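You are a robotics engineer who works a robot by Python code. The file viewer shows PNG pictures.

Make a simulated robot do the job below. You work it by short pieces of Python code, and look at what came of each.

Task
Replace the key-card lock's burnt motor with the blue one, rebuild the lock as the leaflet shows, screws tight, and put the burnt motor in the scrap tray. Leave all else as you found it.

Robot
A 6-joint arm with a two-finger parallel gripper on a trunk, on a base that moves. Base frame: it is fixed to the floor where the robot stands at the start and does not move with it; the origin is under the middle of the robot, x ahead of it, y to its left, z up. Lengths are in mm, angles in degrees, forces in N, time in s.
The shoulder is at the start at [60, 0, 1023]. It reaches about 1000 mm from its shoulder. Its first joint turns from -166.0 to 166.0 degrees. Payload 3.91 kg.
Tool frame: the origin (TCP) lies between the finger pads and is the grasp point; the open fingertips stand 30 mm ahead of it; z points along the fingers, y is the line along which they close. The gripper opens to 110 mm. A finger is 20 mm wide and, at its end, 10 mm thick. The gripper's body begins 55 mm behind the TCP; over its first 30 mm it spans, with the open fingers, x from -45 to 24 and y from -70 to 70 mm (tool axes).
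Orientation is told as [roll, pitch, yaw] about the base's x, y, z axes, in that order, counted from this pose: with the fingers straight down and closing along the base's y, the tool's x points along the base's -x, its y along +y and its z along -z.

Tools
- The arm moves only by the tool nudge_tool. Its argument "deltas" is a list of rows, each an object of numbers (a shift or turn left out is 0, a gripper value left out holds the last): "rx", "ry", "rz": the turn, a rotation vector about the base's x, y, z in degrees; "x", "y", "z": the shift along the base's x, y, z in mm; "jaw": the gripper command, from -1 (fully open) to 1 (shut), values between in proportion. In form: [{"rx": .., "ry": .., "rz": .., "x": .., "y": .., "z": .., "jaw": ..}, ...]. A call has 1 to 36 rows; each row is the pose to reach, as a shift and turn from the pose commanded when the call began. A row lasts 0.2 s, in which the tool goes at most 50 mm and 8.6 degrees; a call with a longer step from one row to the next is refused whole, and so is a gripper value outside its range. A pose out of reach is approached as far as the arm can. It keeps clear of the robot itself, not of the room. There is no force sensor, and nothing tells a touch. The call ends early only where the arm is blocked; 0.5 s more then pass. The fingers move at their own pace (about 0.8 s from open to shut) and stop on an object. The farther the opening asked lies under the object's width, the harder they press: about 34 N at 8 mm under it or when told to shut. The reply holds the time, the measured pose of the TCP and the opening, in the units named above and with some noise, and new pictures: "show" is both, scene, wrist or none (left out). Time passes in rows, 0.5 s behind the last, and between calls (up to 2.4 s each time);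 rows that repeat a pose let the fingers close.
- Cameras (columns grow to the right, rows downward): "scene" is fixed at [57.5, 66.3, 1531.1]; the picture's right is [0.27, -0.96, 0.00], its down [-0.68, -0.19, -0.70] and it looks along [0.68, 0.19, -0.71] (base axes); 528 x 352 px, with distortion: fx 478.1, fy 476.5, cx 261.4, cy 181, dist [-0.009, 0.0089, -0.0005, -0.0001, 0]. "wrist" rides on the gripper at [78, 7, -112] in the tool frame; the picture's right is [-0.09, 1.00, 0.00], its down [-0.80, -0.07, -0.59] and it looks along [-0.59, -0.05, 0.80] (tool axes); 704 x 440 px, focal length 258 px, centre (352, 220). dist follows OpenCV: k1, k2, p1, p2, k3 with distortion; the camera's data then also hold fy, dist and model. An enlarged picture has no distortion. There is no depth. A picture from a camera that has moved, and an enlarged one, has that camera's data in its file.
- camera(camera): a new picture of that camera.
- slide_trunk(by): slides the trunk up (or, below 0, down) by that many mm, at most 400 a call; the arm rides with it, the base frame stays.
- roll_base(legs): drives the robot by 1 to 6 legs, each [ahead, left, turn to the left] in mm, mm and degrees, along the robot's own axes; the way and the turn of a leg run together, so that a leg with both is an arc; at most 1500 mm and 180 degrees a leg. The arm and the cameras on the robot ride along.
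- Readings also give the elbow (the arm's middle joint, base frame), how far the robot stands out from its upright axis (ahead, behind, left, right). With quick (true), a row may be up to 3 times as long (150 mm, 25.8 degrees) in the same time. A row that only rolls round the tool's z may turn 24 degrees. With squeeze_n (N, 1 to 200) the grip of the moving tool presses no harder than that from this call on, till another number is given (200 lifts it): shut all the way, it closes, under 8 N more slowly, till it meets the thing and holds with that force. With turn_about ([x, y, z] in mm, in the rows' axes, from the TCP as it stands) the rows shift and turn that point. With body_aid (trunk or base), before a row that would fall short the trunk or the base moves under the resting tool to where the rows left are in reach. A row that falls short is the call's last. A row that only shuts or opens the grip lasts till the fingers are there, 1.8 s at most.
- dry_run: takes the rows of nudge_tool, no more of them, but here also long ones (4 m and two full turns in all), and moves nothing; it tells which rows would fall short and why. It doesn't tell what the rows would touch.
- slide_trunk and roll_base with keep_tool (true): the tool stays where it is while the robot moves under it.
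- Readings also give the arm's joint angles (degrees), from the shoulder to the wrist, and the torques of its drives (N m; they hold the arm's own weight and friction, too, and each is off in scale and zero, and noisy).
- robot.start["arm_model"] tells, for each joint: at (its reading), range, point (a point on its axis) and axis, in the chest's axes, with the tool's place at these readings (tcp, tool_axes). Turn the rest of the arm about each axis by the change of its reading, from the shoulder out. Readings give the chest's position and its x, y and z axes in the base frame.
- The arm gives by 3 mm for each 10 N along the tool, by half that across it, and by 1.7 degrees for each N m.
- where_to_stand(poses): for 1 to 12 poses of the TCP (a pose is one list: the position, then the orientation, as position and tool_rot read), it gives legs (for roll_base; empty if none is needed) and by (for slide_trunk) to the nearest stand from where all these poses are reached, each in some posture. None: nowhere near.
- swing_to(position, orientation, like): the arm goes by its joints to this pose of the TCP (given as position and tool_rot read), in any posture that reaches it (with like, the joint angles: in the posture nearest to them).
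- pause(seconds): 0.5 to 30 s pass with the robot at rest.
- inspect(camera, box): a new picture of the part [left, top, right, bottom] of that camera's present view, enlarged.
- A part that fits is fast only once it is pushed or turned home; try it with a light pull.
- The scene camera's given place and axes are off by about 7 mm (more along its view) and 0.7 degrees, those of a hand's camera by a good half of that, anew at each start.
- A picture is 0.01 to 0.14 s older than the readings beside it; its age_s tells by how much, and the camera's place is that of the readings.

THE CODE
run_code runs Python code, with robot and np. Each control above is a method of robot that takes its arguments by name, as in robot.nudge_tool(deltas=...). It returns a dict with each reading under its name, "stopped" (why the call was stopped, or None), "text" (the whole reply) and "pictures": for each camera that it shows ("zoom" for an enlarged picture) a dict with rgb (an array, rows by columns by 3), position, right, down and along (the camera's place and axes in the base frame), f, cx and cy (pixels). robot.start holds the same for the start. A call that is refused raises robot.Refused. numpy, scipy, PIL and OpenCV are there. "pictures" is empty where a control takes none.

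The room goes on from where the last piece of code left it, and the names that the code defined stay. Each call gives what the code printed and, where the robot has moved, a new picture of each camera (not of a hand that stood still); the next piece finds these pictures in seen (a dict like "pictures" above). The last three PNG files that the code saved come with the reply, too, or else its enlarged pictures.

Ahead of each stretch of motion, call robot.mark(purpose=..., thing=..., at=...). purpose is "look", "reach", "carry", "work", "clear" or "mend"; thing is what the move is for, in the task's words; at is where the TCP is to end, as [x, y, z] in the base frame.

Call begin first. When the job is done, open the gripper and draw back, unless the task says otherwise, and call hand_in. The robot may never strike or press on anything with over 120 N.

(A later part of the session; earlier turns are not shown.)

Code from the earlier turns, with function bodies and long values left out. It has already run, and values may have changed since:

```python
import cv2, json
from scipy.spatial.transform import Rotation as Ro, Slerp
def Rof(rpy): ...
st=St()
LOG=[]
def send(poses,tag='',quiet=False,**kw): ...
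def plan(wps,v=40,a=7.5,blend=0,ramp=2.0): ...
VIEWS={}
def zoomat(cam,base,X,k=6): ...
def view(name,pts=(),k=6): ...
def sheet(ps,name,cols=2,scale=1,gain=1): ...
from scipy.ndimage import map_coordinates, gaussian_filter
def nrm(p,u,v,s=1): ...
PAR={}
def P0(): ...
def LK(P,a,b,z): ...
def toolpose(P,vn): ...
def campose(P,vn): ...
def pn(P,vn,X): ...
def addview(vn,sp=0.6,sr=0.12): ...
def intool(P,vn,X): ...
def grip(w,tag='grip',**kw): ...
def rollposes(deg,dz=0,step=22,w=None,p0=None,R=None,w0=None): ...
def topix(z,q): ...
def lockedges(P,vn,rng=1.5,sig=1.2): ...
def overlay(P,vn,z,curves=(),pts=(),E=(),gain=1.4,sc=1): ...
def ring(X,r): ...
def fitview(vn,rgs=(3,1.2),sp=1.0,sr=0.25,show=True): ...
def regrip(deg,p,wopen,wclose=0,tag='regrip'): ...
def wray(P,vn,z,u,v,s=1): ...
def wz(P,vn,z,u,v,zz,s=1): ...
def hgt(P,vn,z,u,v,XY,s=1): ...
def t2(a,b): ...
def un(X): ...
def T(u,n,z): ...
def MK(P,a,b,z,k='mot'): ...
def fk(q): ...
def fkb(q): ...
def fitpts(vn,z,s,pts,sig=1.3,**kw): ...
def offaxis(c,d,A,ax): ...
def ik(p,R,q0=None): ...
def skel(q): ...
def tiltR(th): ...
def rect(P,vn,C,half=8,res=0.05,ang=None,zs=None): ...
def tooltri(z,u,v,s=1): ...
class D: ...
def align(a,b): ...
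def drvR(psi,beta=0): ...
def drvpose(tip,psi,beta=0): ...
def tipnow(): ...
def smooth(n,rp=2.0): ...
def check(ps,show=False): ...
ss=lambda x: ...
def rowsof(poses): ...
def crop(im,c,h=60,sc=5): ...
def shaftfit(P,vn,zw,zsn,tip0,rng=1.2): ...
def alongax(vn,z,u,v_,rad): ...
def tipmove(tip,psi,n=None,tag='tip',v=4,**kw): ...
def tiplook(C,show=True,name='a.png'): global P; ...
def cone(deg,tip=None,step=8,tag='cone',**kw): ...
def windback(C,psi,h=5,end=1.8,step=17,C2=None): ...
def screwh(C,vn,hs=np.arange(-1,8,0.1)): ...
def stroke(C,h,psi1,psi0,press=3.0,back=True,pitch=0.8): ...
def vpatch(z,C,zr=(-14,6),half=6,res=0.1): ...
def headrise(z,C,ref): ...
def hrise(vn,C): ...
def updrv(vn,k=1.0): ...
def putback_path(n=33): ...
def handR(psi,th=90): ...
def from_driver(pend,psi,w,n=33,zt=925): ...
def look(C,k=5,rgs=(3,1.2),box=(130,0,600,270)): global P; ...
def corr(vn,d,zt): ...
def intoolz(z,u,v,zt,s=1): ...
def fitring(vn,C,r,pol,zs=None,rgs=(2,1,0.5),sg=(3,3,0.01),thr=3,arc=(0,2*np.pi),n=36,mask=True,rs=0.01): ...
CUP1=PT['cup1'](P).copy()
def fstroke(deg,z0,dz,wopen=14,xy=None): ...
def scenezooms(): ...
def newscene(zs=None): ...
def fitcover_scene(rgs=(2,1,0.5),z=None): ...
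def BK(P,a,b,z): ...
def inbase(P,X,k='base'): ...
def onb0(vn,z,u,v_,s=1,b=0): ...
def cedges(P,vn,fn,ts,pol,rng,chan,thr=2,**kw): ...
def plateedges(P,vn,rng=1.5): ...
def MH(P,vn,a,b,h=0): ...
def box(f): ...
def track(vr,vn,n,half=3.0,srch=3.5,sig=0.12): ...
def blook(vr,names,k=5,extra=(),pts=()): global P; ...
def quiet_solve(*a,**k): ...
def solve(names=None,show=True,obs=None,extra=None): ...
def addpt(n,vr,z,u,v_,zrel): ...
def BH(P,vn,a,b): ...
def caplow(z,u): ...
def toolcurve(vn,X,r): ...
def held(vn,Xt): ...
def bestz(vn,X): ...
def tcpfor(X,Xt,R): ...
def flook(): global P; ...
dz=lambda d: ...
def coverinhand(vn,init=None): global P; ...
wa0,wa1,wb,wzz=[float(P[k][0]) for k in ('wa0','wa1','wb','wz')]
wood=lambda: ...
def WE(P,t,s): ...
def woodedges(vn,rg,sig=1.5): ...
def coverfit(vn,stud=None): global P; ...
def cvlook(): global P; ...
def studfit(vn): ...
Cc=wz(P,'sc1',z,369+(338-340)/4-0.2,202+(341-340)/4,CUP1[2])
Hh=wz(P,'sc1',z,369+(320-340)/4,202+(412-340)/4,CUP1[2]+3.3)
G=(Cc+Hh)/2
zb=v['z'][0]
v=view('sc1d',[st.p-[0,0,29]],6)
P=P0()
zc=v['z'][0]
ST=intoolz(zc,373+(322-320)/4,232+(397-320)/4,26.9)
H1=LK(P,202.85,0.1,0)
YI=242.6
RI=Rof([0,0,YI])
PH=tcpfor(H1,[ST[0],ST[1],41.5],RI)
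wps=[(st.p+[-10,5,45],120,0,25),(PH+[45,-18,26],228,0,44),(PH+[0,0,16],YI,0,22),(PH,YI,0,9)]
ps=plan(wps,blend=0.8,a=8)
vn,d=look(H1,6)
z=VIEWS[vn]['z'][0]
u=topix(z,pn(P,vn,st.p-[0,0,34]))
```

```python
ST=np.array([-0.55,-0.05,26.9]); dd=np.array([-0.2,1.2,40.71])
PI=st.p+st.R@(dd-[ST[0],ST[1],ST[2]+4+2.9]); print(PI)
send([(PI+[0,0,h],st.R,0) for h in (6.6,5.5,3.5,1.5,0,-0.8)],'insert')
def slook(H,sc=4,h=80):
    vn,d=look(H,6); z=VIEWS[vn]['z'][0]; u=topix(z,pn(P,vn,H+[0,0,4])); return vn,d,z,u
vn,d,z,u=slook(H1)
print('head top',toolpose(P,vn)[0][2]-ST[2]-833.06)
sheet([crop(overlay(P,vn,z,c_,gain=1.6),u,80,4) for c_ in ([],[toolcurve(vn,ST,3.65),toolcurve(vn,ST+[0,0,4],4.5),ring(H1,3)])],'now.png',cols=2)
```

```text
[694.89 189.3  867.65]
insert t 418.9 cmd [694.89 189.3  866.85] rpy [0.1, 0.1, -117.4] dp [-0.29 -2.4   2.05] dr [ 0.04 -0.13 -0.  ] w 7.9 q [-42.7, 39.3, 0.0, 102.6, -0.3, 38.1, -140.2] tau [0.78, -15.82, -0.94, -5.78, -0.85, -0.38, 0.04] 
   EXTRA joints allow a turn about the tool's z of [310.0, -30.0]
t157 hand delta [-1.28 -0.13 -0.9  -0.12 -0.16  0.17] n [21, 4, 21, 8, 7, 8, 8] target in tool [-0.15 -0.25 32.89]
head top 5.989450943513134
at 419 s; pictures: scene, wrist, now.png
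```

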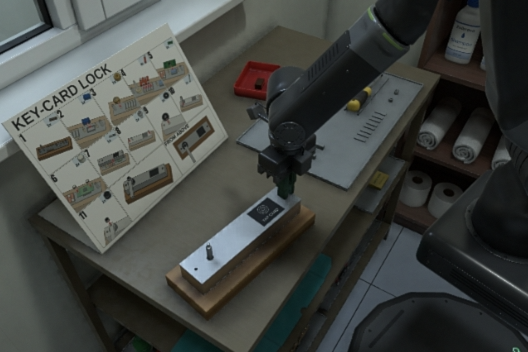

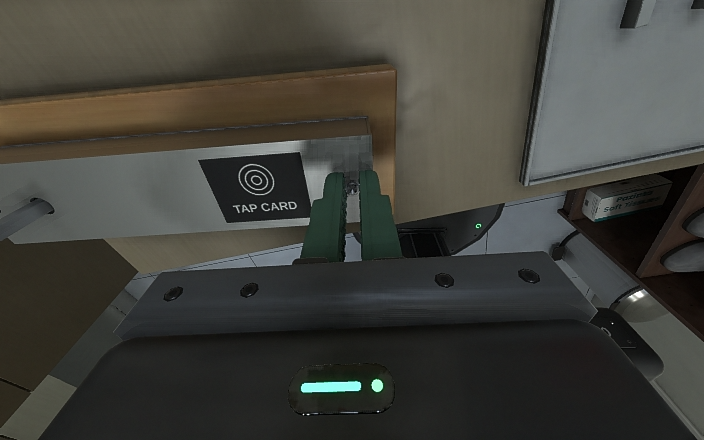

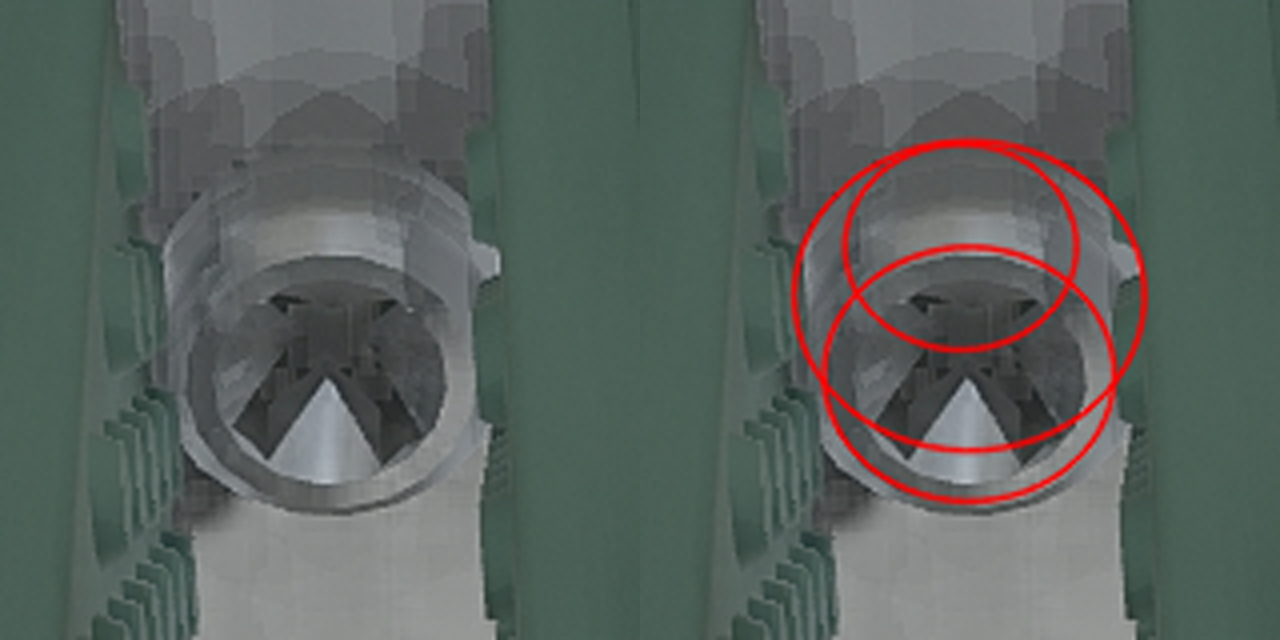

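```python
def axroll(deg,dz,off=(0,0),step=23,shift=(0,0),dz0=0):
    """roll about the vertical through the tool point off; dz spread over the stroke, dz0 and shift in its first rows"""
    o=np.array([off[0],off[1],0.]); A_=st.p+st.R@o; out=[]
    for i,(p,R,w) in enumerate(rollposes(deg,dz,step)):
        k=min(1,(i+1)/2); out.append((A_+(p-st.p)-R@o+k*np.array([shift[0],shift[1],dz0]),R,w))
    return out
def yawnow(): return np.degrees(np.arctan2(-st.R[1,0],-st.R[0,0]))
print(yawnow(), Ro.from_matrix(rollposes(-20)[-1][1]@st.R.T).as_rotvec(degrees=True))
robot.mark(purpose='work',thing='first screw, run it in by the fingers',at=list(map(float,st.p)))
off=(-0.6,-0.05); sh=(st.R@np.array([0.25,-0.15,0]))[:2]
send(axroll(-308,-0.6,off,shift=sh,dz0=-0.7),'turn')
vn,d,z,u=slook(H1)
print('fingertips over cover',toolpose(P,vn)[0][2]-30-833.06)
sheet([crop(overlay(P,vn,z,c_,gain=1.6),u,80,4) for c_ in ([],[toolcurve(vn,ST,3.65),toolcurve(vn,ST+[0,0,4],4.5),ring(H1,3)])],'now.png',cols=2)
```

```text
-117.39999999999998 [  0.   0. -20.]
turn t 422.5 cmd [694.35 189.64 865.55] rpy [0.2, 0.0, -65.7] dp [ 0.25 -1.74  1.05] dr [ 0.08 -0.18 -0.3 ] w 7.9 q [-42.7, 39.3, 0.0, 102.7, -0.1, 37.8, 168.1] tau [0.59, -15.38, -0.85, -6.0, -1.12, -0.47, 0.06] 
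   EXTRA joints allow a turn about the tool's z of [0.0, -340.0]
t158 hand delta [-0.76 -0.48 -0.4  -0.16 -0.   -0.12] n [18, 15, 8, 8, 8, 8] target in tool [ 0.06 -0.16 32.09]
fingertips over cover 2.088389544798588
at 422 s; pictures: scene, wrist, now.png
```

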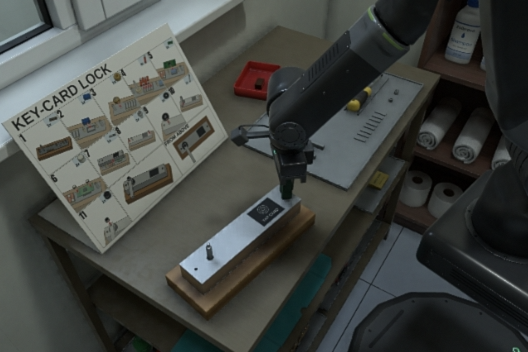

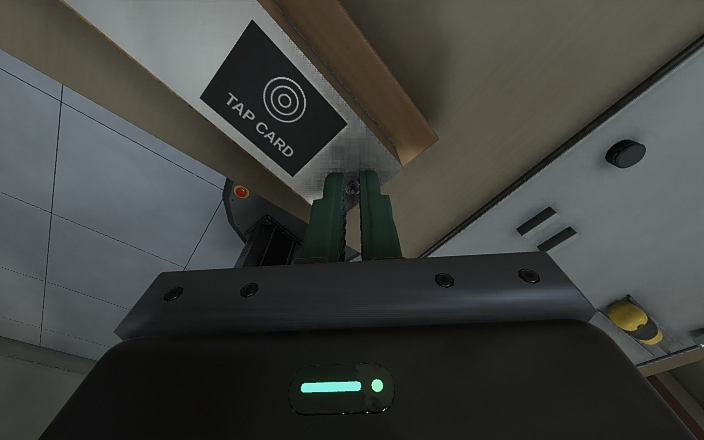

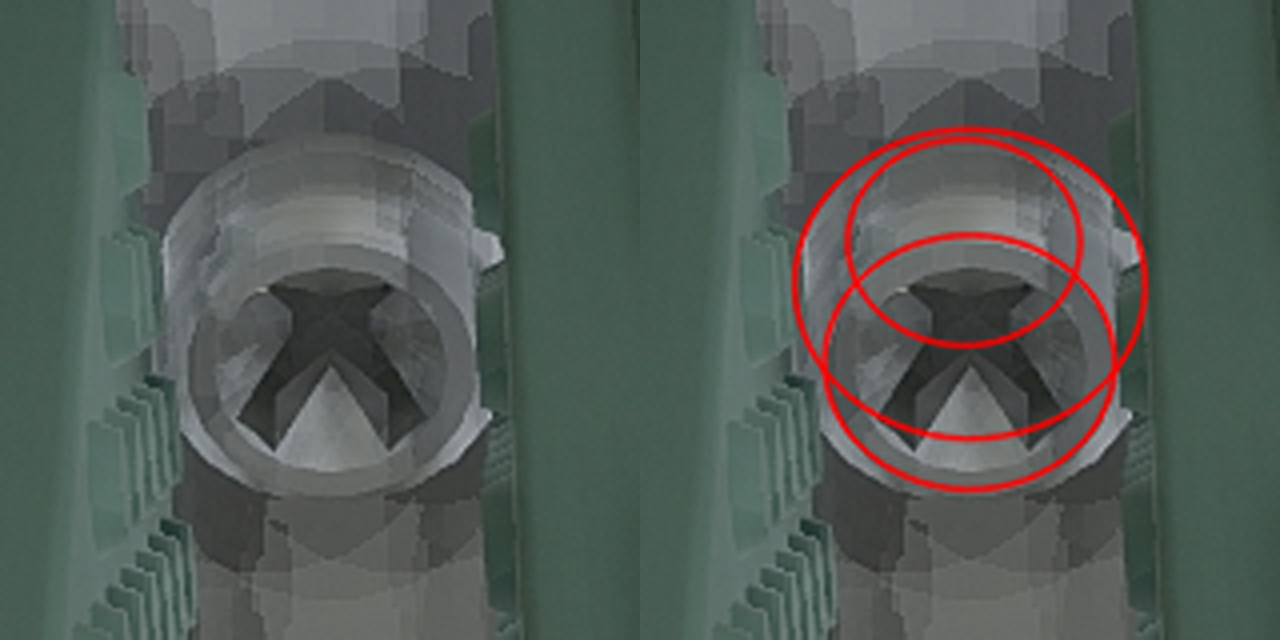

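```python
AX=st.p+st.R@np.array([0.06,-0.16,0]); AX[2]=0   # commanded TCP xy that puts the tool axis on the hole
def headpt(vn,H,h0):
    """centre of the head's top from its inner rim, at an assumed height; returns the ray"""
    c=fitring(vn,H+[0,0,h0],2.85,-1,zs=[VIEWS[vn]['z'][0]],rgs=(1.6,0.8,0.4),thr=1.0,n=36,mask=False,rs=0.05); o,_=campose(P,vn); return o,nrm(c[:3]-o)
def meet(rays):
    A_=sum(np.eye(3)-np.outer(d,d) for o,d in rays); b_=sum((np.eye(3)-np.outer(d,d))@o for o,d in rays); return np.linalg.solve(A_,b_)
def inlock(X):
    x,y,z0,t=P['lock']; c,s=np.cos(np.radians(t)),np.sin(np.radians(t)); d=np.array(X)-[x,y,z0]; return np.array([c*d[0]+s*d[1],-s*d[0]+c*d[1],d[2]])
send([(st.p,st.R,14)],'open',quiet=True)
vA,d,zA_,uA=slook(H1)
p0=np.r_[AX[:2],st.p[2]]
send(rollposes(330,-0.3,23,p0=p0),'back')
vB,d,zB_,uB=slook(H1)
rA=headpt(vA,H1,5.4); rB=headpt(vB,H1,5.4)
def hfrom(r,H): # height at which the ray passes the hole's axis
    o,d=r; t=-np.dot(o[:2]-H[:2],d[:2])/np.dot(d[:2],d[:2]); X=o+t*d; return np.round(X-H,2)
print(hfrom(rA,H1),hfrom(rB,H1))
sheet([crop(overlay(P,k,z_,[ring(H1+[0,0,5.4],2.85)],gain=1.6),u_,80,4) for k,z_,u_ in ((vA,zA_,uA),(vB,zB_,uB))],'now.png',cols=2)
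```

```text
t159 hand delta [-0.99 -0.44 -0.07 -0.17 -0.01 -0.15] n [17, 15, 8, 8, 8, 8] target in tool [-0.05  0.04 32.42]
back t 427.0 cmd [694.18 189.63 865.25] rpy [0.1, -0.1, -95.3] dp [ 0.32 -0.93  0.35] dr [-0.11 -0.09  0.1 ] w 13.9 q [-42.6, 39.6, 0.0, 102.5, -0.1, 37.9, -162.4] tau [0.39, -15.13, -0.92, -6.28, -0.91, -0.14, 0.07] 
   EXTRA joints allow a turn about the tool's z of [330.0, -10.0]
t160 hand delta [-0.64  0.06 -1.13 -0.15  0.01  0.2 ] n [17, 1, 20, 8, 8, 8, 8] target in tool [-0.54 -0.07 31.06]
ring [693.62 189.09 838.46   3.11] 23 0.53
Traceback (most recent call last):
  File "code147", line 14, in <module>
    rA=headpt(vA,H1,5.4); rB=headpt(vB,H1,5.4)
  File "code147", line 4, in headpt
    c=fitring(vn,H+[0,0,h0],2.85,-1,zs=[VIEWS[vn]['z'][0]],rgs=(1.6,0.8,0.4),thr=1.0,n=36,mask=False,rs=0.05); o,_=campose(P,vn); return o,nrm(c[:3]-o)
                                                                                                                                           ~~~^^^^^^^^^
TypeError: nrm() missing 2 required positional arguments: 'u' and 'v'
at 427 s; pictures: scene, wrist, 1466_zoom.png, 1467_zoom.png, 1468_zoom.png
```

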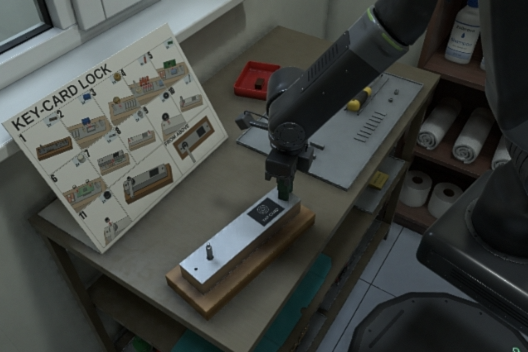

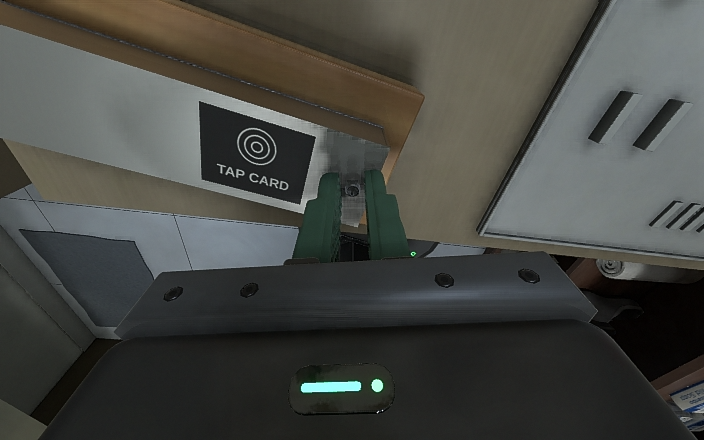

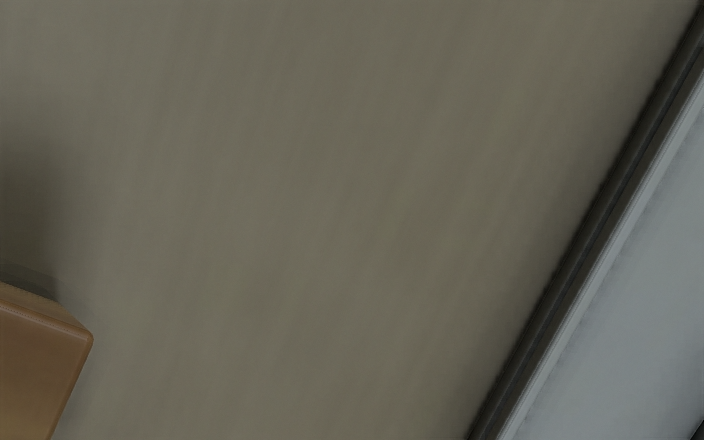

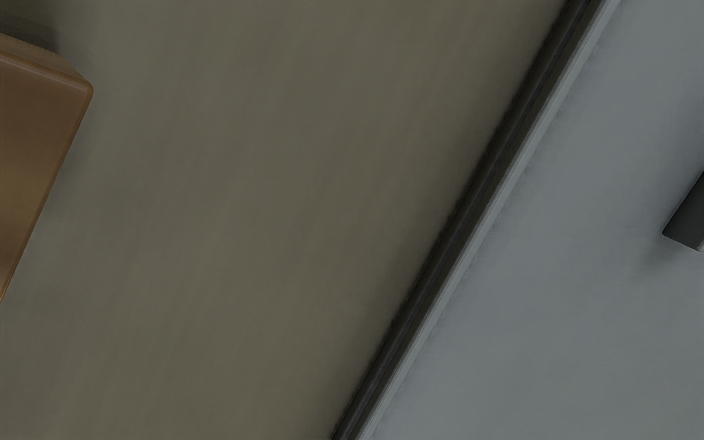

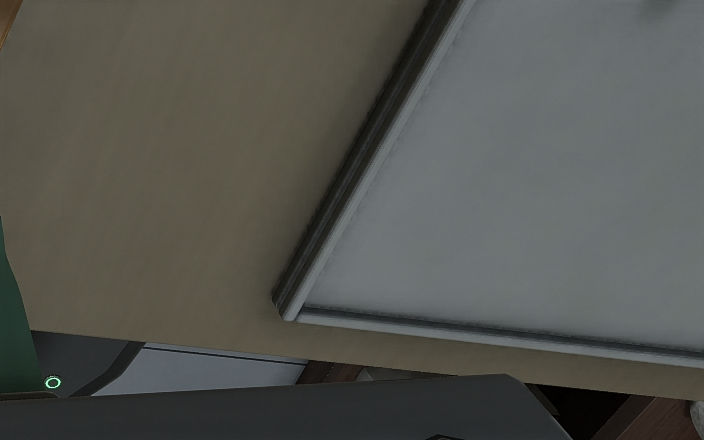

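```python
unit=lambda d:d/np.linalg.norm(d)
def headpt(vn,H,h0):
    c=fitring(vn,H+[0,0,h0],2.95,-1,zs=[VIEWS[vn]['z'][0]],rgs=(1.2,0.7,0.4),thr=1.0,n=36,mask=False,rs=0.05); o,_=campose(P,vn); return o,unit(c[:3]-o),c
def hfrom(r,H):
    o,d=r[:2]; t=-np.dot(o[:2]-H[:2],d[:2])/np.dot(d[:2],d[:2]); X=o+t*d; return np.round(X-H,2)
rA=headpt(vA,H1,5.4); rB=headpt(vB,H1,5.4)
print(hfrom(rA,H1),hfrom(rB,H1))
ims=[crop(overlay(P,k,z_,[],gain=1.6),u_,80,4) for k,z_,u_ in ((vA,zA_,uA),(vB,zB_,uB))]
ims+=[crop(overlay(P,k,z_,[ring(r_[2][:3],r_[2][3]),ring(r_[2][:3]-[0,0,4],4.5)],gain=1.6),u_,80,4) for k,z_,u_,r_ in ((vA,zA_,uA,rA),(vB,zB_,uB,rB))]
sheet(ims,'now.png',cols=2)
print([(k,np.round(v['p'],1),v['r']['time_s'],v['r']['width'],v['r']['tool_rot'][2]) for k,v in VIEWS.items() if 'r' in v and 120<v['r']['time_s']<240 and 'v_'+k in P and abs(v['r']['tool_rot'][0])+abs(v['r']['tool_rot'][1])<3])
```

```text
ring [693.56 189.06 838.46   3.1 ] 24 0.52
ring [693.43 189.05 838.46   3.1 ] 24 0.55
[0.12 0.04 5.49] [ 0.01 -0.    5.44]
[('t116', array([693.9, 189.4, 875.1]), 182.4, 23.2, -67.9), ('t117', array([693.5, 188.7, 864.4]), 183.7, 18.2, -67.9), ('t118', array([693.5, 188.7, 864.4]), 184.5, 7.7, -67.9), ('t119', array([693.5, 188.7, 866.6]), 188.3, 7.7, -93.8), ('t120', array([693.5, 188.7, 870.6]), 189.2, 7.7, -94.0), ('t121', array([693.5, 188.7, 884.6]), 190.3, 7.7, -94.0), ('v33', array([1164. ,   10.9,  821.6]), 196.3, 7.7, 108.0), ('t122', array([483.8, 296.8, 873.1]), 204.9, 17.8, -47.1), ('t123', array([484.6, 296.3, 863.2]), 206.2, 13.7, -47.1), ('t124', array([484.6, 296.3, 863.2]), 206.9, 7.6, -47.1), ('t125', array([484.6, 296.3, 863.9]), 210.7, 7.3, -73.0), ('t126', array([484.3, 296.5, 864.4]), 228.2, 7.9, -73.1), ('t127', array([484.3, 296.5, 866.2]), 237.0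, 7.7, -73.0), ('t128', array([484.3, 296.5, 870.2]), 237.9, 7.6, -73.2)]
at 427 s; pictures: now.png
```

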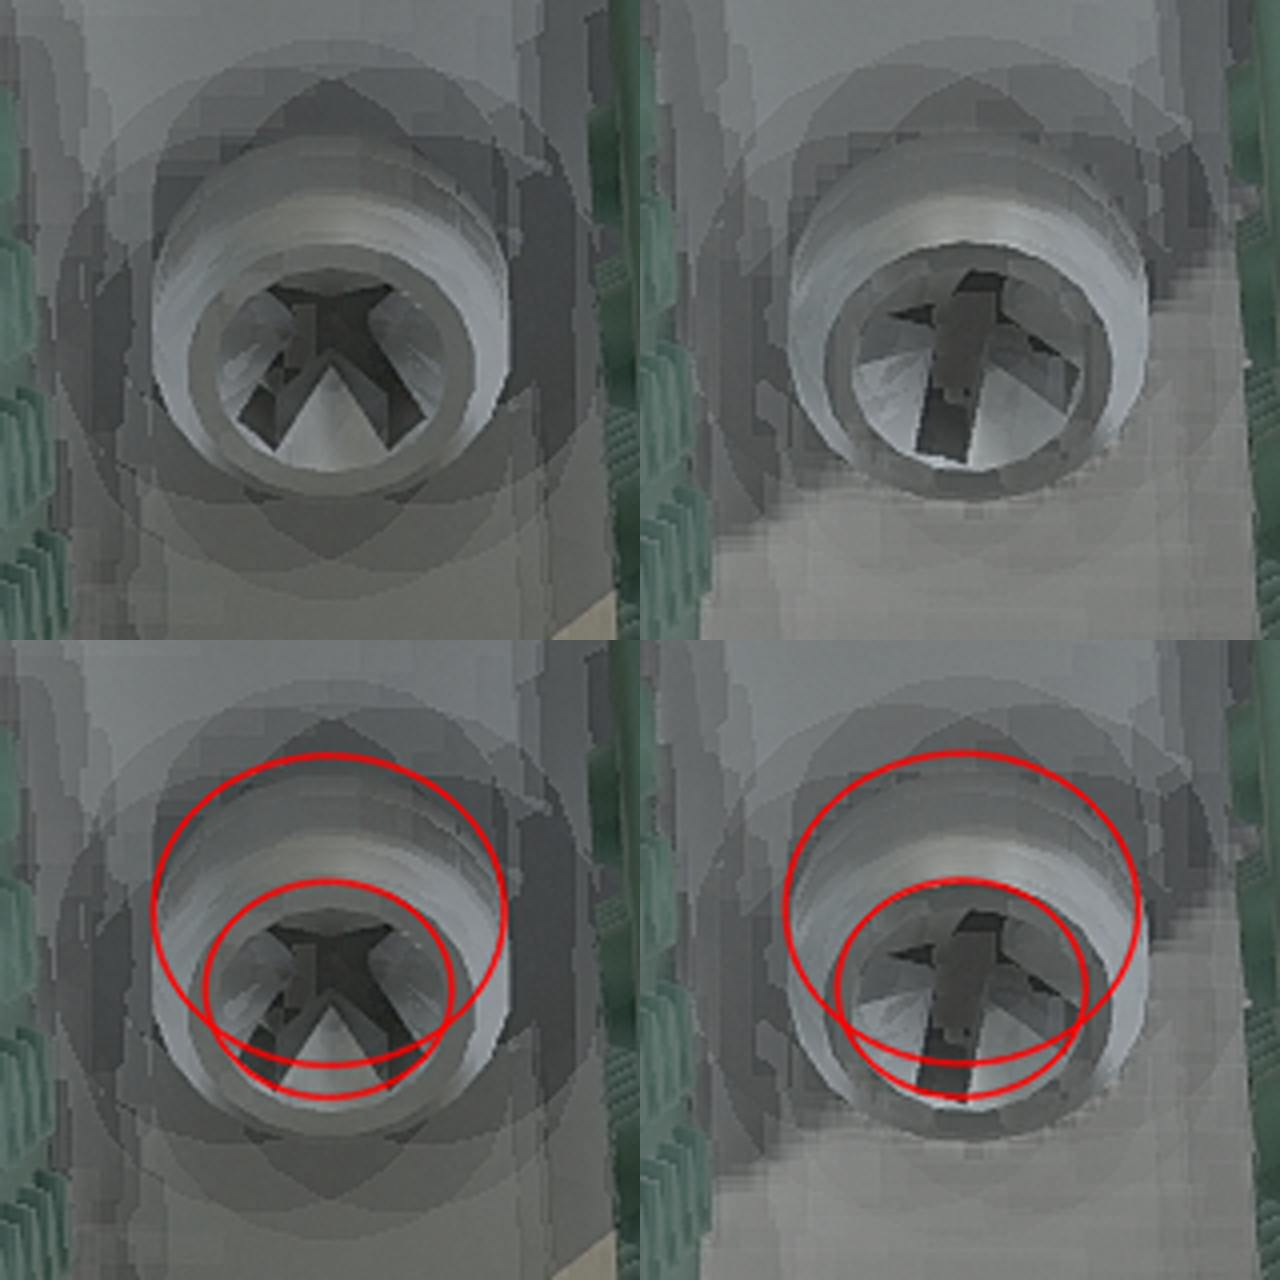

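```python
def headh(vn,H,z=None,hs=np.arange(2.5,9.01,0.05),ls=np.arange(-0.8,0.81,0.05),rr=(2.87,3.62)):
    z=z or VIEWS[vn]['z'][0]; g=gaussian_filter(np.sqrt(z['rgb'].astype(float).mean(2)+4),0.7); gy,gx=np.gradient(g)
    o,_=campose(P,vn); e=unit(np.r_[(H-o)[:2],0]); l=np.array([-e[1],e[0],0]); th=np.linspace(0,2*np.pi,72,endpoint=False); cs=np.stack([np.cos(th),np.sin(th),0*th],-1)
    px=lambda X:topix(z,pn(P,vn,X)); c0=px(H+[0,0,5.5]); dh=px(H+[0,0,6.])-px(H+[0,0,5.]); dl=px(H+[0,0,5.5]+l*.5)-px(H+[0,0,5.5]-l*.5)
    S=0
    for r in rr:
        q=px(H+[0,0,5.5]+r*cs); n=px(H+[0,0,5.5]+(r+.1)*cs)-q; n/=np.linalg.norm(n,axis=1)[:,None]
        Q=q[None,None]+(hs-5.5)[:,None,None,None]*dh+ls[None,:,None,None]*dl
        G_=np.abs(map_coordinates(gx,[Q[...,1],Q[...,0]],order=1)*n[:,0]+map_coordinates(gy,[Q[...,1],Q[...,0]],order=1)*n[:,1])
        S=S+np.sqrt(G_).mean(-1)
    i,j=np.unravel_index(np.argmax(S),S.shape); return round(hs[i],2),round(ls[j],2),round(float(S[i,j]/np.median(S)),2),H+[0,0,hs[i]]+l*ls[j]
for k in ('t157','t158',vA,vB): print(k,headh(k,H1)[:3])
ims=[crop(overlay(P,k,z_,[ring(headh(k,H1)[3],3.62)],gain=1.6),u_,80,4) for k,z_,u_ in ((vA,zA_,uA),(vB,zB_,uB))]
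sheet(ims,'now.png',cols=2)
for i,l in enumerate(LOG):
    if 100<l[3]['time_s']<240: print(i,l[0],l[3]['time_s'],np.round(l[1],1),l[3]['tool_rot'][2],l[3]['width'],l[3]['joint torques'][6])
```

```text
t157 (np.float64(7.05), np.float64(0.25), 1.96)
t158 (np.float64(6.6), np.float64(0.2), 1.82)
t159 (np.float64(6.6), np.float64(0.2), 1.99)
t160 (np.float64(6.55), np.float64(0.2), 2.0)
38 windback 100.2 [ 685.5  197.2 1027.5] -43.1 32.6 0.06
39 seat 101.3 [ 685.7  196.4 1021.1] -43.0 32.6 0.08
40 stroke 108.8 [ 701.3  198.8 1021.7] -128.1 32.6 0.17
41 windback 114.1 [ 685.5  196.8 1028.8] -43.2 32.5 0.08
42 seat 115.1 [ 685.9  197.  1021.9] -43.2 32.5 0.1
43 stroke 122.8 [ 701.3  198.8 1022.6] -128.5 32.5 0.05
44 windback 128.0 [ 685.4  196.7 1029.7] -41.2 32.5 0.05
45 seat 129.1 [ 687.2  195.6 1022. ] -41.3 32.5 0.07
46 stroke 136.7 [ 700.3  198.2 1022.6] -128.2 32.5 0.07
47 windback 142.0 [ 685.9  195.8 1030.2] -41.3 32.5 0.11
48 seat 142.9 [ 686.8  196.6 1023.1] -41.3 32.5 0.07
49 stroke 150.5 [ 699.9  197.6 1023.6] -128.3 32.5 0.06
50 tip 151.6 [ 699.9  197.6 1032.6] -128.4 32.4 0.07
51 near 157.3 [ 478.1  288.9 1030.6] 49.8 32.4 0.1
52 stroke 163.8 [ 486.9  306.  1022.6] -110.3 32.4 0.1
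53 putback 172.0 [1096.3  100.8  815.2] 161.7 32.4 0.03
54 down 173.4 [1096.3  100.8  792.7] 161.9 32.4 0.11
55 open 174.2 [1096.3  100.8  792.7] 162.0 48.0 0.05
56 v32 182.4 [693.9 189.4 875.1] -67.9 23.2 0.08
57 down 183.7 [693.5 188.7 864.4] -67.9 18.2 0.09
58 grip 184.5 [693.5 188.7 864.4] -67.9 7.7 0.07
59 roll 188.3 [693.5 188.7 866.6] -93.8 7.7 0.11
60 lift 189.2 [693.5 188.7 870.6] -94.0 7.7 0.09
61 lift 190.3 [693.5 188.7 884.6] -94.0 7.7 0.09
62 carry 196.3 [1164.    10.9  821.6] 108.0 7.7 0.05
63 down 197.8 [1164.1   11.3  804.7] 108.0 7.7 0.08
64 open 198.6 [1164.1   11.3  804.7] 108.0 17.8 0.05
65 near 204.9 [483.8 296.8 873.1] -47.1 17.8 0.05
66 down 206.2 [484.6 296.3 863.2] -47.1 13.7 0.11
67 grip 206.9 [484.6 296.3 863.2] -47.1 7.6 0.05
68 roll 210.7 [484.6 296.3 863.9] -73.0 7.3 0.06
69 open 211.5 [484.6 296.3 863.9] -72.9 14.3 0.1
70 back 215.2 [484.3 296.5 863.4] -47.5 14.3 0.1
71 grip 215.9 [484.3 296.5 863.4] -46.9 8.2 0.04
72 roll 219.5 [484.3 296.5 864. ] -73.0 8.2 0.13
73 open 220.2 [484.3 296.5 864. ] -72.9 14.1 0.08
74 back 223.8 [484.3 296.5 863.7] -47.2 14.1 0.09
75 grip 224.6 [484.3 296.5 863.7] -47.2 7.9 0.1
76 roll 228.2 [484.3 296.5 864.4] -73.1 7.9 0.07
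77 open 228.9 [484.3 296.5 864.4] -73.1 13.7 0.11
78 back 232.6 [484.3 296.5 863.8] -47.0 13.7 0.04
79 grip 233.3 [484.3 296.5 863.8] -47.0 7.7 0.08
80 roll 237.0 [484.3 296.5 866.2] -73.0 7.7 0.05
81 lift 237.9 [484.3 296.5 870.2] -73.2 7.6 0.06
at 427 s; pictures: now.png
```

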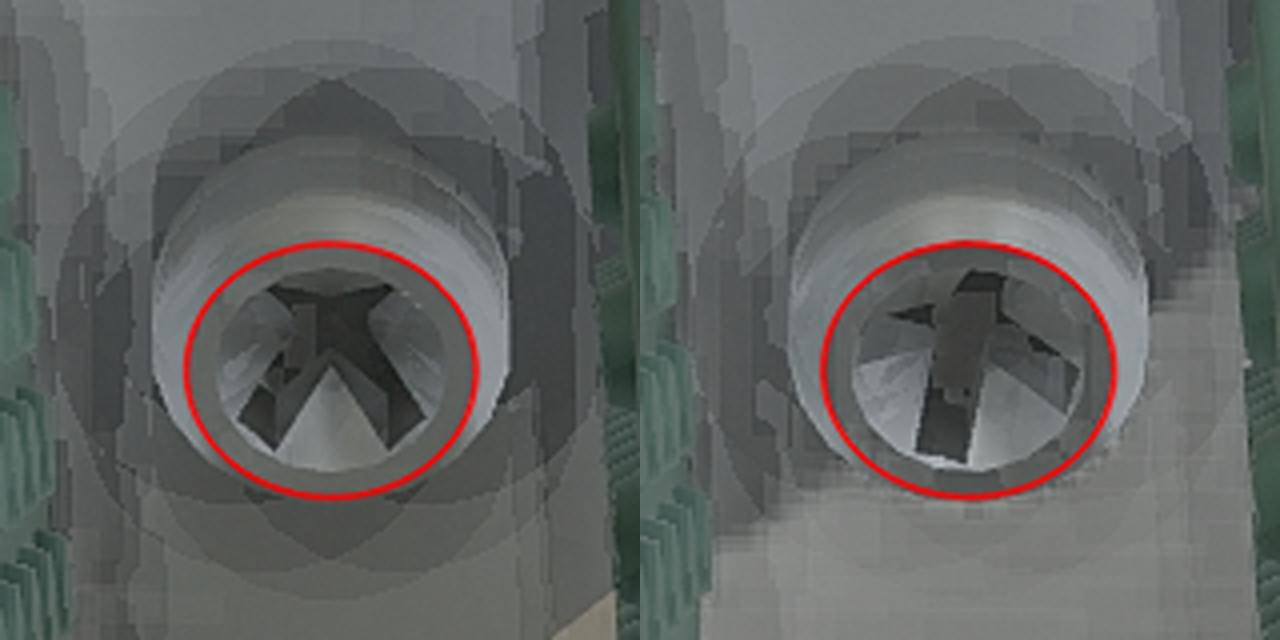

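```python
AXY=(st.p+st.R@np.array([-0.25,0.17,0]))[:2]; ZF=st.p[2]+0.1
def fturn(H,deg=330,dz=-0.64):
    p0=np.r_[AXY,st.p[2]]
    send([(p0,st.R,0)],'grip',quiet=True); w0=st.last['width']
    send(rollposes(-deg,dz,23),'turn',quiet=True); w1=st.last['width']; tq=st.last['joint torques'][6]
    vn,d,z,u=slook(H); h=headh(vn,H); print('  w',w0,w1,'tq',tq,'yaw',st.last['tool_rot'][2],'head',h[:3]); return vn,h[0],z,u
def fback(deg=330,w=14):
    send([(st.p,st.R,w)],'open',quiet=True)
    send(rollposes(deg,ZF-st.p[2],23,p0=np.r_[AXY,st.p[2]]),'back',quiet=True)
vn,h,z,u=fturn(H1)
sheet([crop(overlay(P,vn,z,[ring(headh(vn,H1)[3],3.62)],gain=1.6),u,80,4)],'now.png',cols=1)
```

```text
t161 hand delta [-0.91  0.31 -0.98 -0.12  0.12 -0.34] n [18, 16, 8, 8, 8, 8] target in tool [-0.52 -0.16 30.57]
  w 7.8 7.8 tq 0.07 yaw -66.0 head (np.float64(5.95), np.float64(0.2), 1.84)
at 431 s; pictures: scene, wrist, now.png
```

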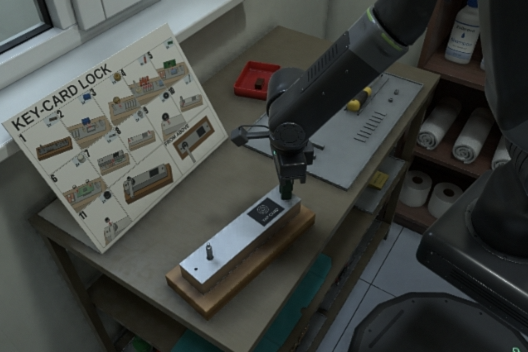

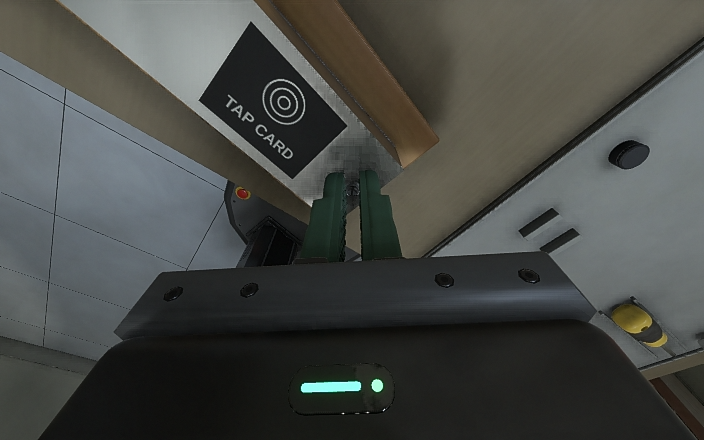

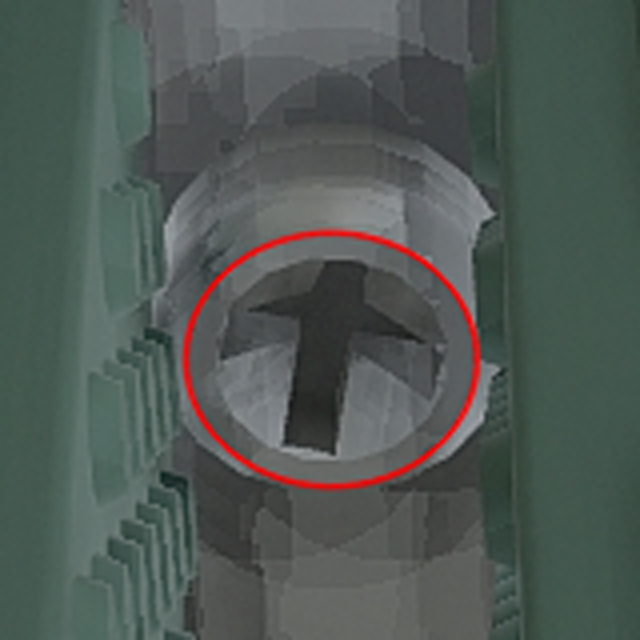

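```python
LK1=P['lock'].copy(); SZ1=VIEWS['S']['z']
def scenecheck():
    global P
    keep=[x.copy() for x in PAR['lock']]; newscene(); P=fitcover_scene(rgs=(1,0.5),z=833.06); L=P['lock'].copy()
    ends=[np.round(LK(P,a_,0,0)[:2],2) for a_ in (-33.05,202.92)]
    PAR['lock']=keep; P=P0(); print('hole shifts (a,b):',[np.round(inlock(np.r_[e,833.06])[:2]-[a_,0],2) for e,a_ in zip(ends,(-33.05,202.92))]); return L
L=scenecheck()
zN=zoomat('scene',seen['scene'],LK(P,-45,0,-20),6)
sheet([zN],'now.png',cols=1,scale=2)
```

```text
cover [513.58 282.23 833.06 -27.4 ] vs start [ 0.39  0.48  0.   -0.32] [40, 3, 40, 12, 8, 8, 8, 8] 0.03
hole shifts (a,b): [array([0.31, 0.02]), array([0.31, 0.06])]
at 431 s; pictures: now.png
```

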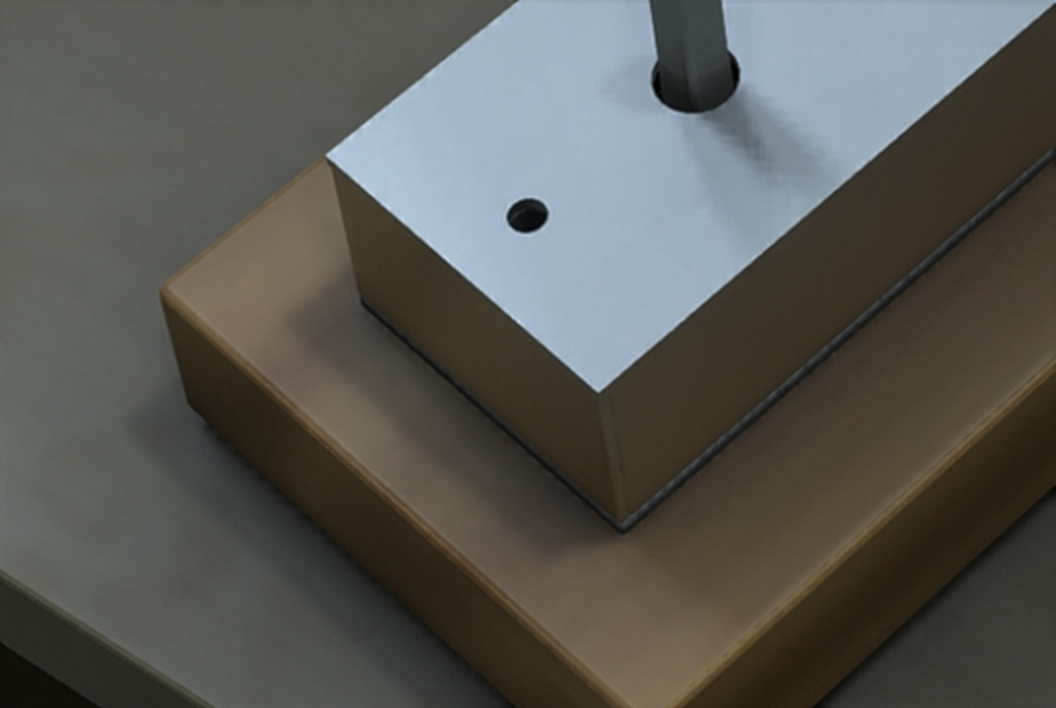

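```python
def tshift(za,zb,X,h=26,s=14):
    g=lambda a:cv2.GaussianBlur(cv2.cvtColor(a,cv2.COLOR_RGB2GRAY).astype(np.float32),(0,0),1)
    u,v=np.round(topix(za,pn(P,'S',X))).astype(int)
    T_=g(za['rgb'])[v-h:v+h,u-h:u+h]; I=g(zb['rgb'])[v-h-s:v+h+s,u-h-s:u+h+s]; m=cv2.matchTemplate(I,T_,cv2.TM_CCOEFF_NORMED); _,mx,_,l=cv2.minMaxLoc(m)
    f=lambda a,b,c:(a-c)/(2*(a-2*b+c)); du=l[0]-s+f(*m[l[1],l[0]-1:l[0]+2]); dv=l[1]-s+f(*m[l[1]-1:l[1]+2,l[0]])
    J=np.stack([topix(za,pn(P,'S',X+d))-topix(za,pn(P,'S',X)) for d in (LK(P,1,0,0)-LK(P,0,0,0),LK(P,0,1,0)-LK(P,0,0,0))],1)
    return np.round(np.linalg.solve(J,[du,dv]),2)
def woodshift():
    S2=scenezooms(); print('wood near',tshift(SZ1[3],S2[3],BK(P,wa0,-wb,wzz)),'wood far',tshift(SZ1[0],S2[0],BK(P,wa1,-wb,wzz),h=14,s=9),'cover near',tshift(SZ1[1],S2[1],LK(P,-46,29.5,0)))
try: woodshift()
except Exception as e: print(e)
ZF+=0.35
ims=[]
for i in range(2):
    fback(); vn,h,z,u=fturn(H1); ims.append(crop(overlay(P,vn,z,[ring(headh(vn,H1)[3],3.62)],gain=1.6),u,80,4))
try: woodshift()
except Exception as e: print(e)
sheet(ims,'now.png',cols=2)
```

```text
wood near [ 0.5 -0.1] wood far [0.71 0.48] cover near [0.3  0.03]
t162 hand delta [-0.81 -0.18 -0.4  -0.24 -0.02  0.24] n [18, 15, 8, 8, 8, 8] target in tool [ 0.06 -0.09 31.6 ]
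  w 7.4 7.3 tq 0.01 yaw -65.3 head (np.float64(5.15), np.float64(0.1), 1.79)
t163 hand delta [-0.85 -0.02 -0.5  -0.24  0.15 -0.31] n [18, 15, 8, 8, 8, 8] target in tool [-0.14 -0.03 31.5 ]
  w 7.3 7.3 tq 0.06 yaw -65.8 head (np.float64(4.55), np.float64(0.15), 1.68)
wood near [ 0.36 -0.1 ] wood far [1.   0.79] cover near [0.17 0.13]
at 449 s; pictures: scene, wrist, now.png
```

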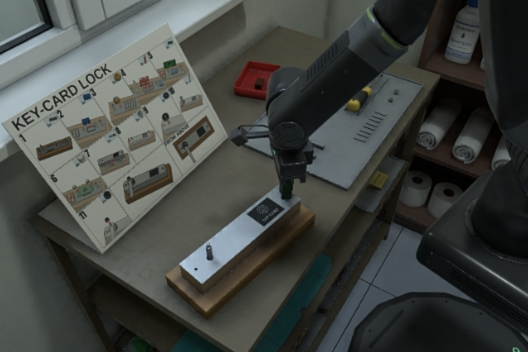

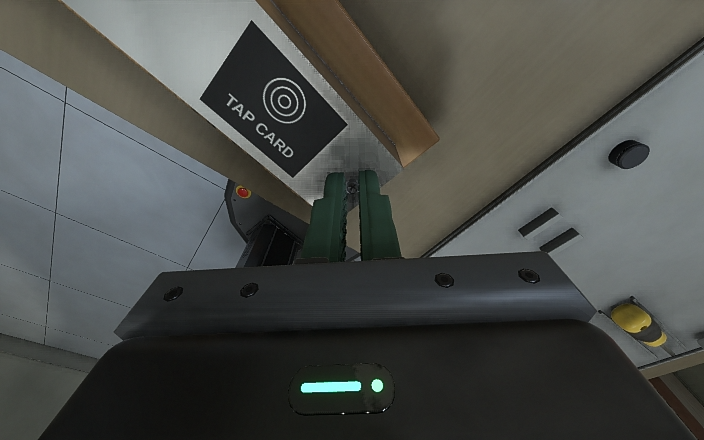

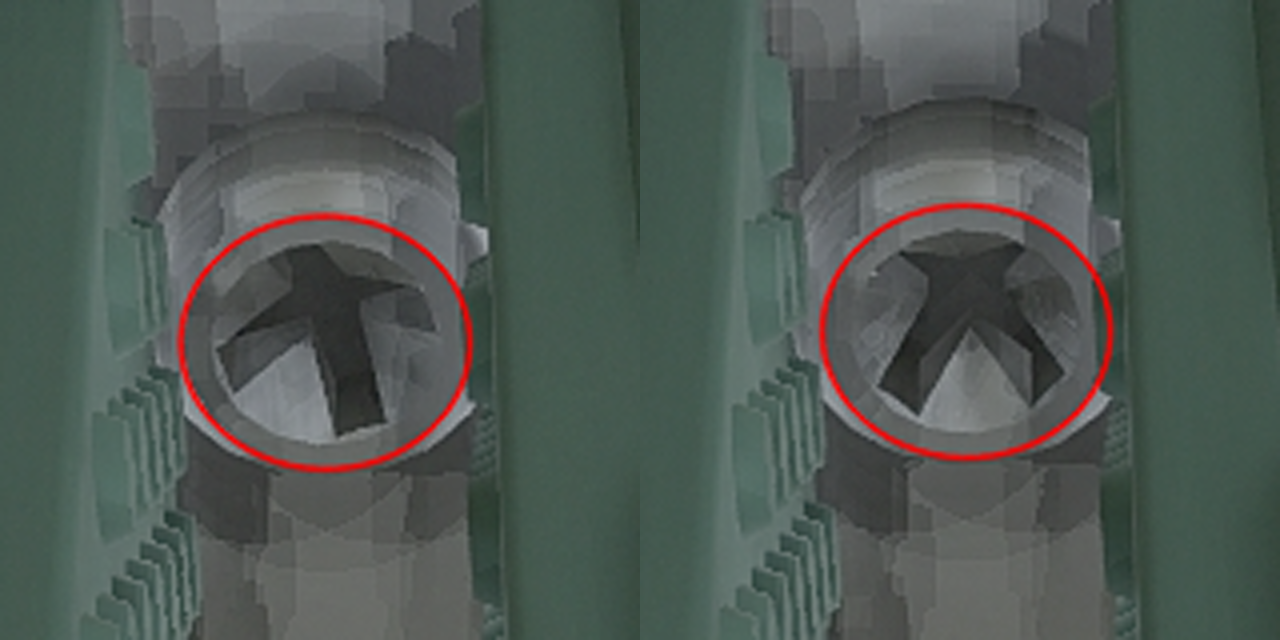

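```python
ZF-=0.35
fback()
send([(st.p,st.R,0)],'grip',squeeze_n=12)
v0_,d,z0_,u0_=slook(H1); print(headh(v0_,H1)[:3])
send(rollposes(-330,-0.45,23),'turn')
vn,d,z,u=slook(H1); print(headh(vn,H1)[:3])
try: woodshift()
except Exception as e: print(e)
sheet([crop(overlay(P,k,z_,[],gain=1.6),u_,80,4) for k,z_,u_ in ((v0_,z0_,u0_),(vn,z,u))],'now.png',cols=2)
```

```text
grip t 454.9 cmd [694.33 189.37 865.35] rpy [0.1, 0.0, -95.7] dp [-0.33 -0.47  0.95] dr [-0.01 -0.1  -0.3 ] w 7.7 q [-42.7, 39.4, 0.0, 102.6, -0.3, 38.0, -161.8] tau [0.04, -15.15, -0.76, -6.62, -0.85, -0.37, 0.09] 
   EXTRA joints allow a turn about the tool's z of [330.0, -10.0]
t164 hand delta [-0.86  0.04 -0.38 -0.21 -0.09 -0.21] n [16, 1, 20, 8, 8, 8, 8] target in tool [-0.23 -0.07 31.91]
(np.float64(4.35), np.float64(0.1), 1.83)
turn t 458.5 cmd [694.33 189.37 864.9 ] rpy [-0.2, -0.2, -65.4] dp [-0.33 -1.57  1.4 ] dr [-0.27  0.1  -0.  ] w 7.6 q [-42.5, 39.5, 0.0, 102.3, 0.3, 38.3, 167.2] tau [0.53, -15.9, -0.98, -6.1, -0.93, -0.39, 0.07] 
   EXTRA joints allow a turn about the tool's z of [0.0, -340.0]
t165 hand delta [-0.91  0.22 -0.   -0.33  0.16  0.13] n [18, 15, 8, 8, 8, 8] target in tool [-0.34 -0.06 31.84]
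(np.float64(4.25), np.float64(0.1), 1.78)
wood near [ 0.32 -0.09] wood far [0.9  0.67] cover near [0.14 0.14]
at 459 s; pictures: scene, wrist, now.png
```

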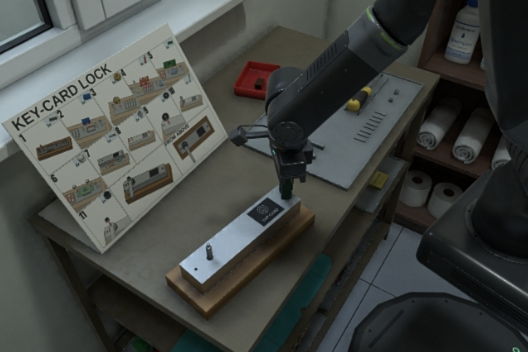

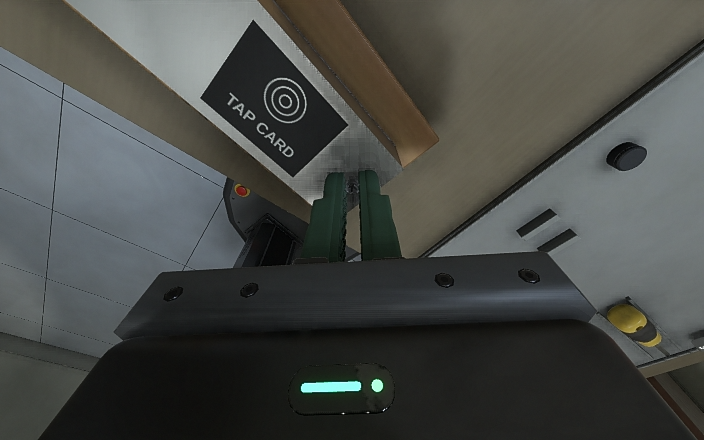

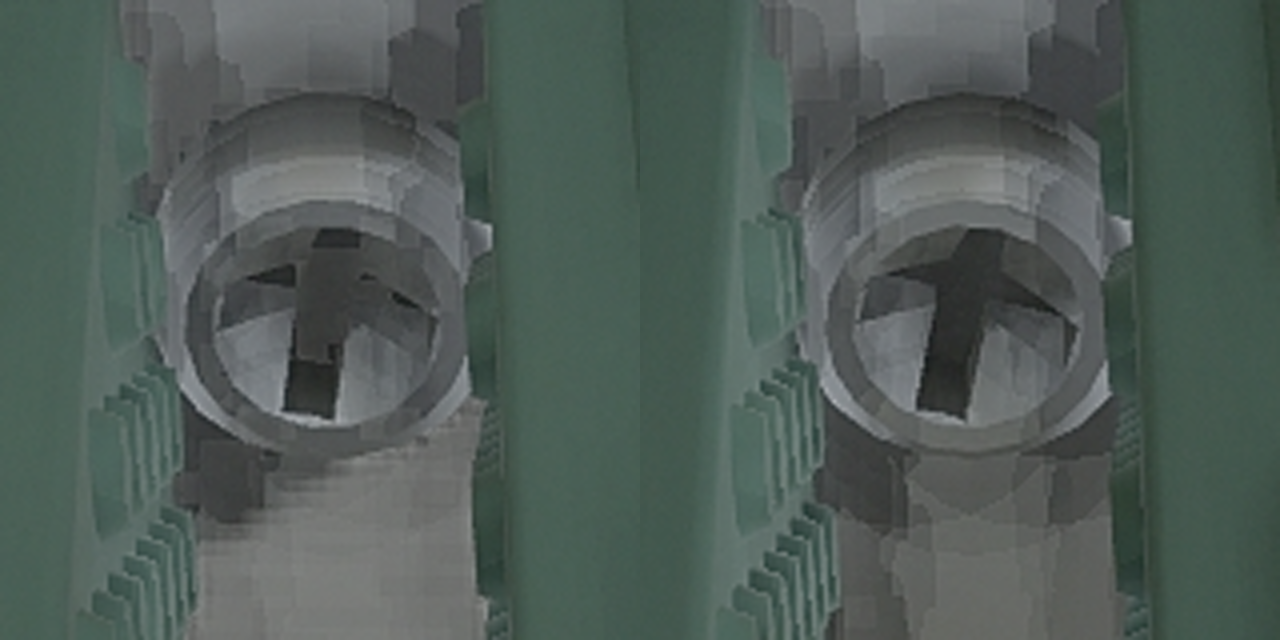

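```python
def crossimg(vn,H,h=None):
    X=headh(vn,H)[3] if h is None else h
    return rect(P,vn,X,4.6,0.02,ang=P['lock'][3])
ks=['t157','t159','t160','t161','t162','t163','t164','t165']
ims=[(255*(crossimg(k,H1)/255.)**(1/1.6)).astype(np.uint8) for k in ks]
ims=[cv2.resize(i,(340,340)) for i in ims]
for i in ims: cv2.line(i,(170,0),(170,339),(255,0,0),1); cv2.line(i,(0,170),(339,170),(255,0,0),1)
sheet([i if i.ndim==3 else np.dstack([i]*3) for i in ims],'now.png',cols=4)
```

```text
at 459 s; pictures: now.png
```

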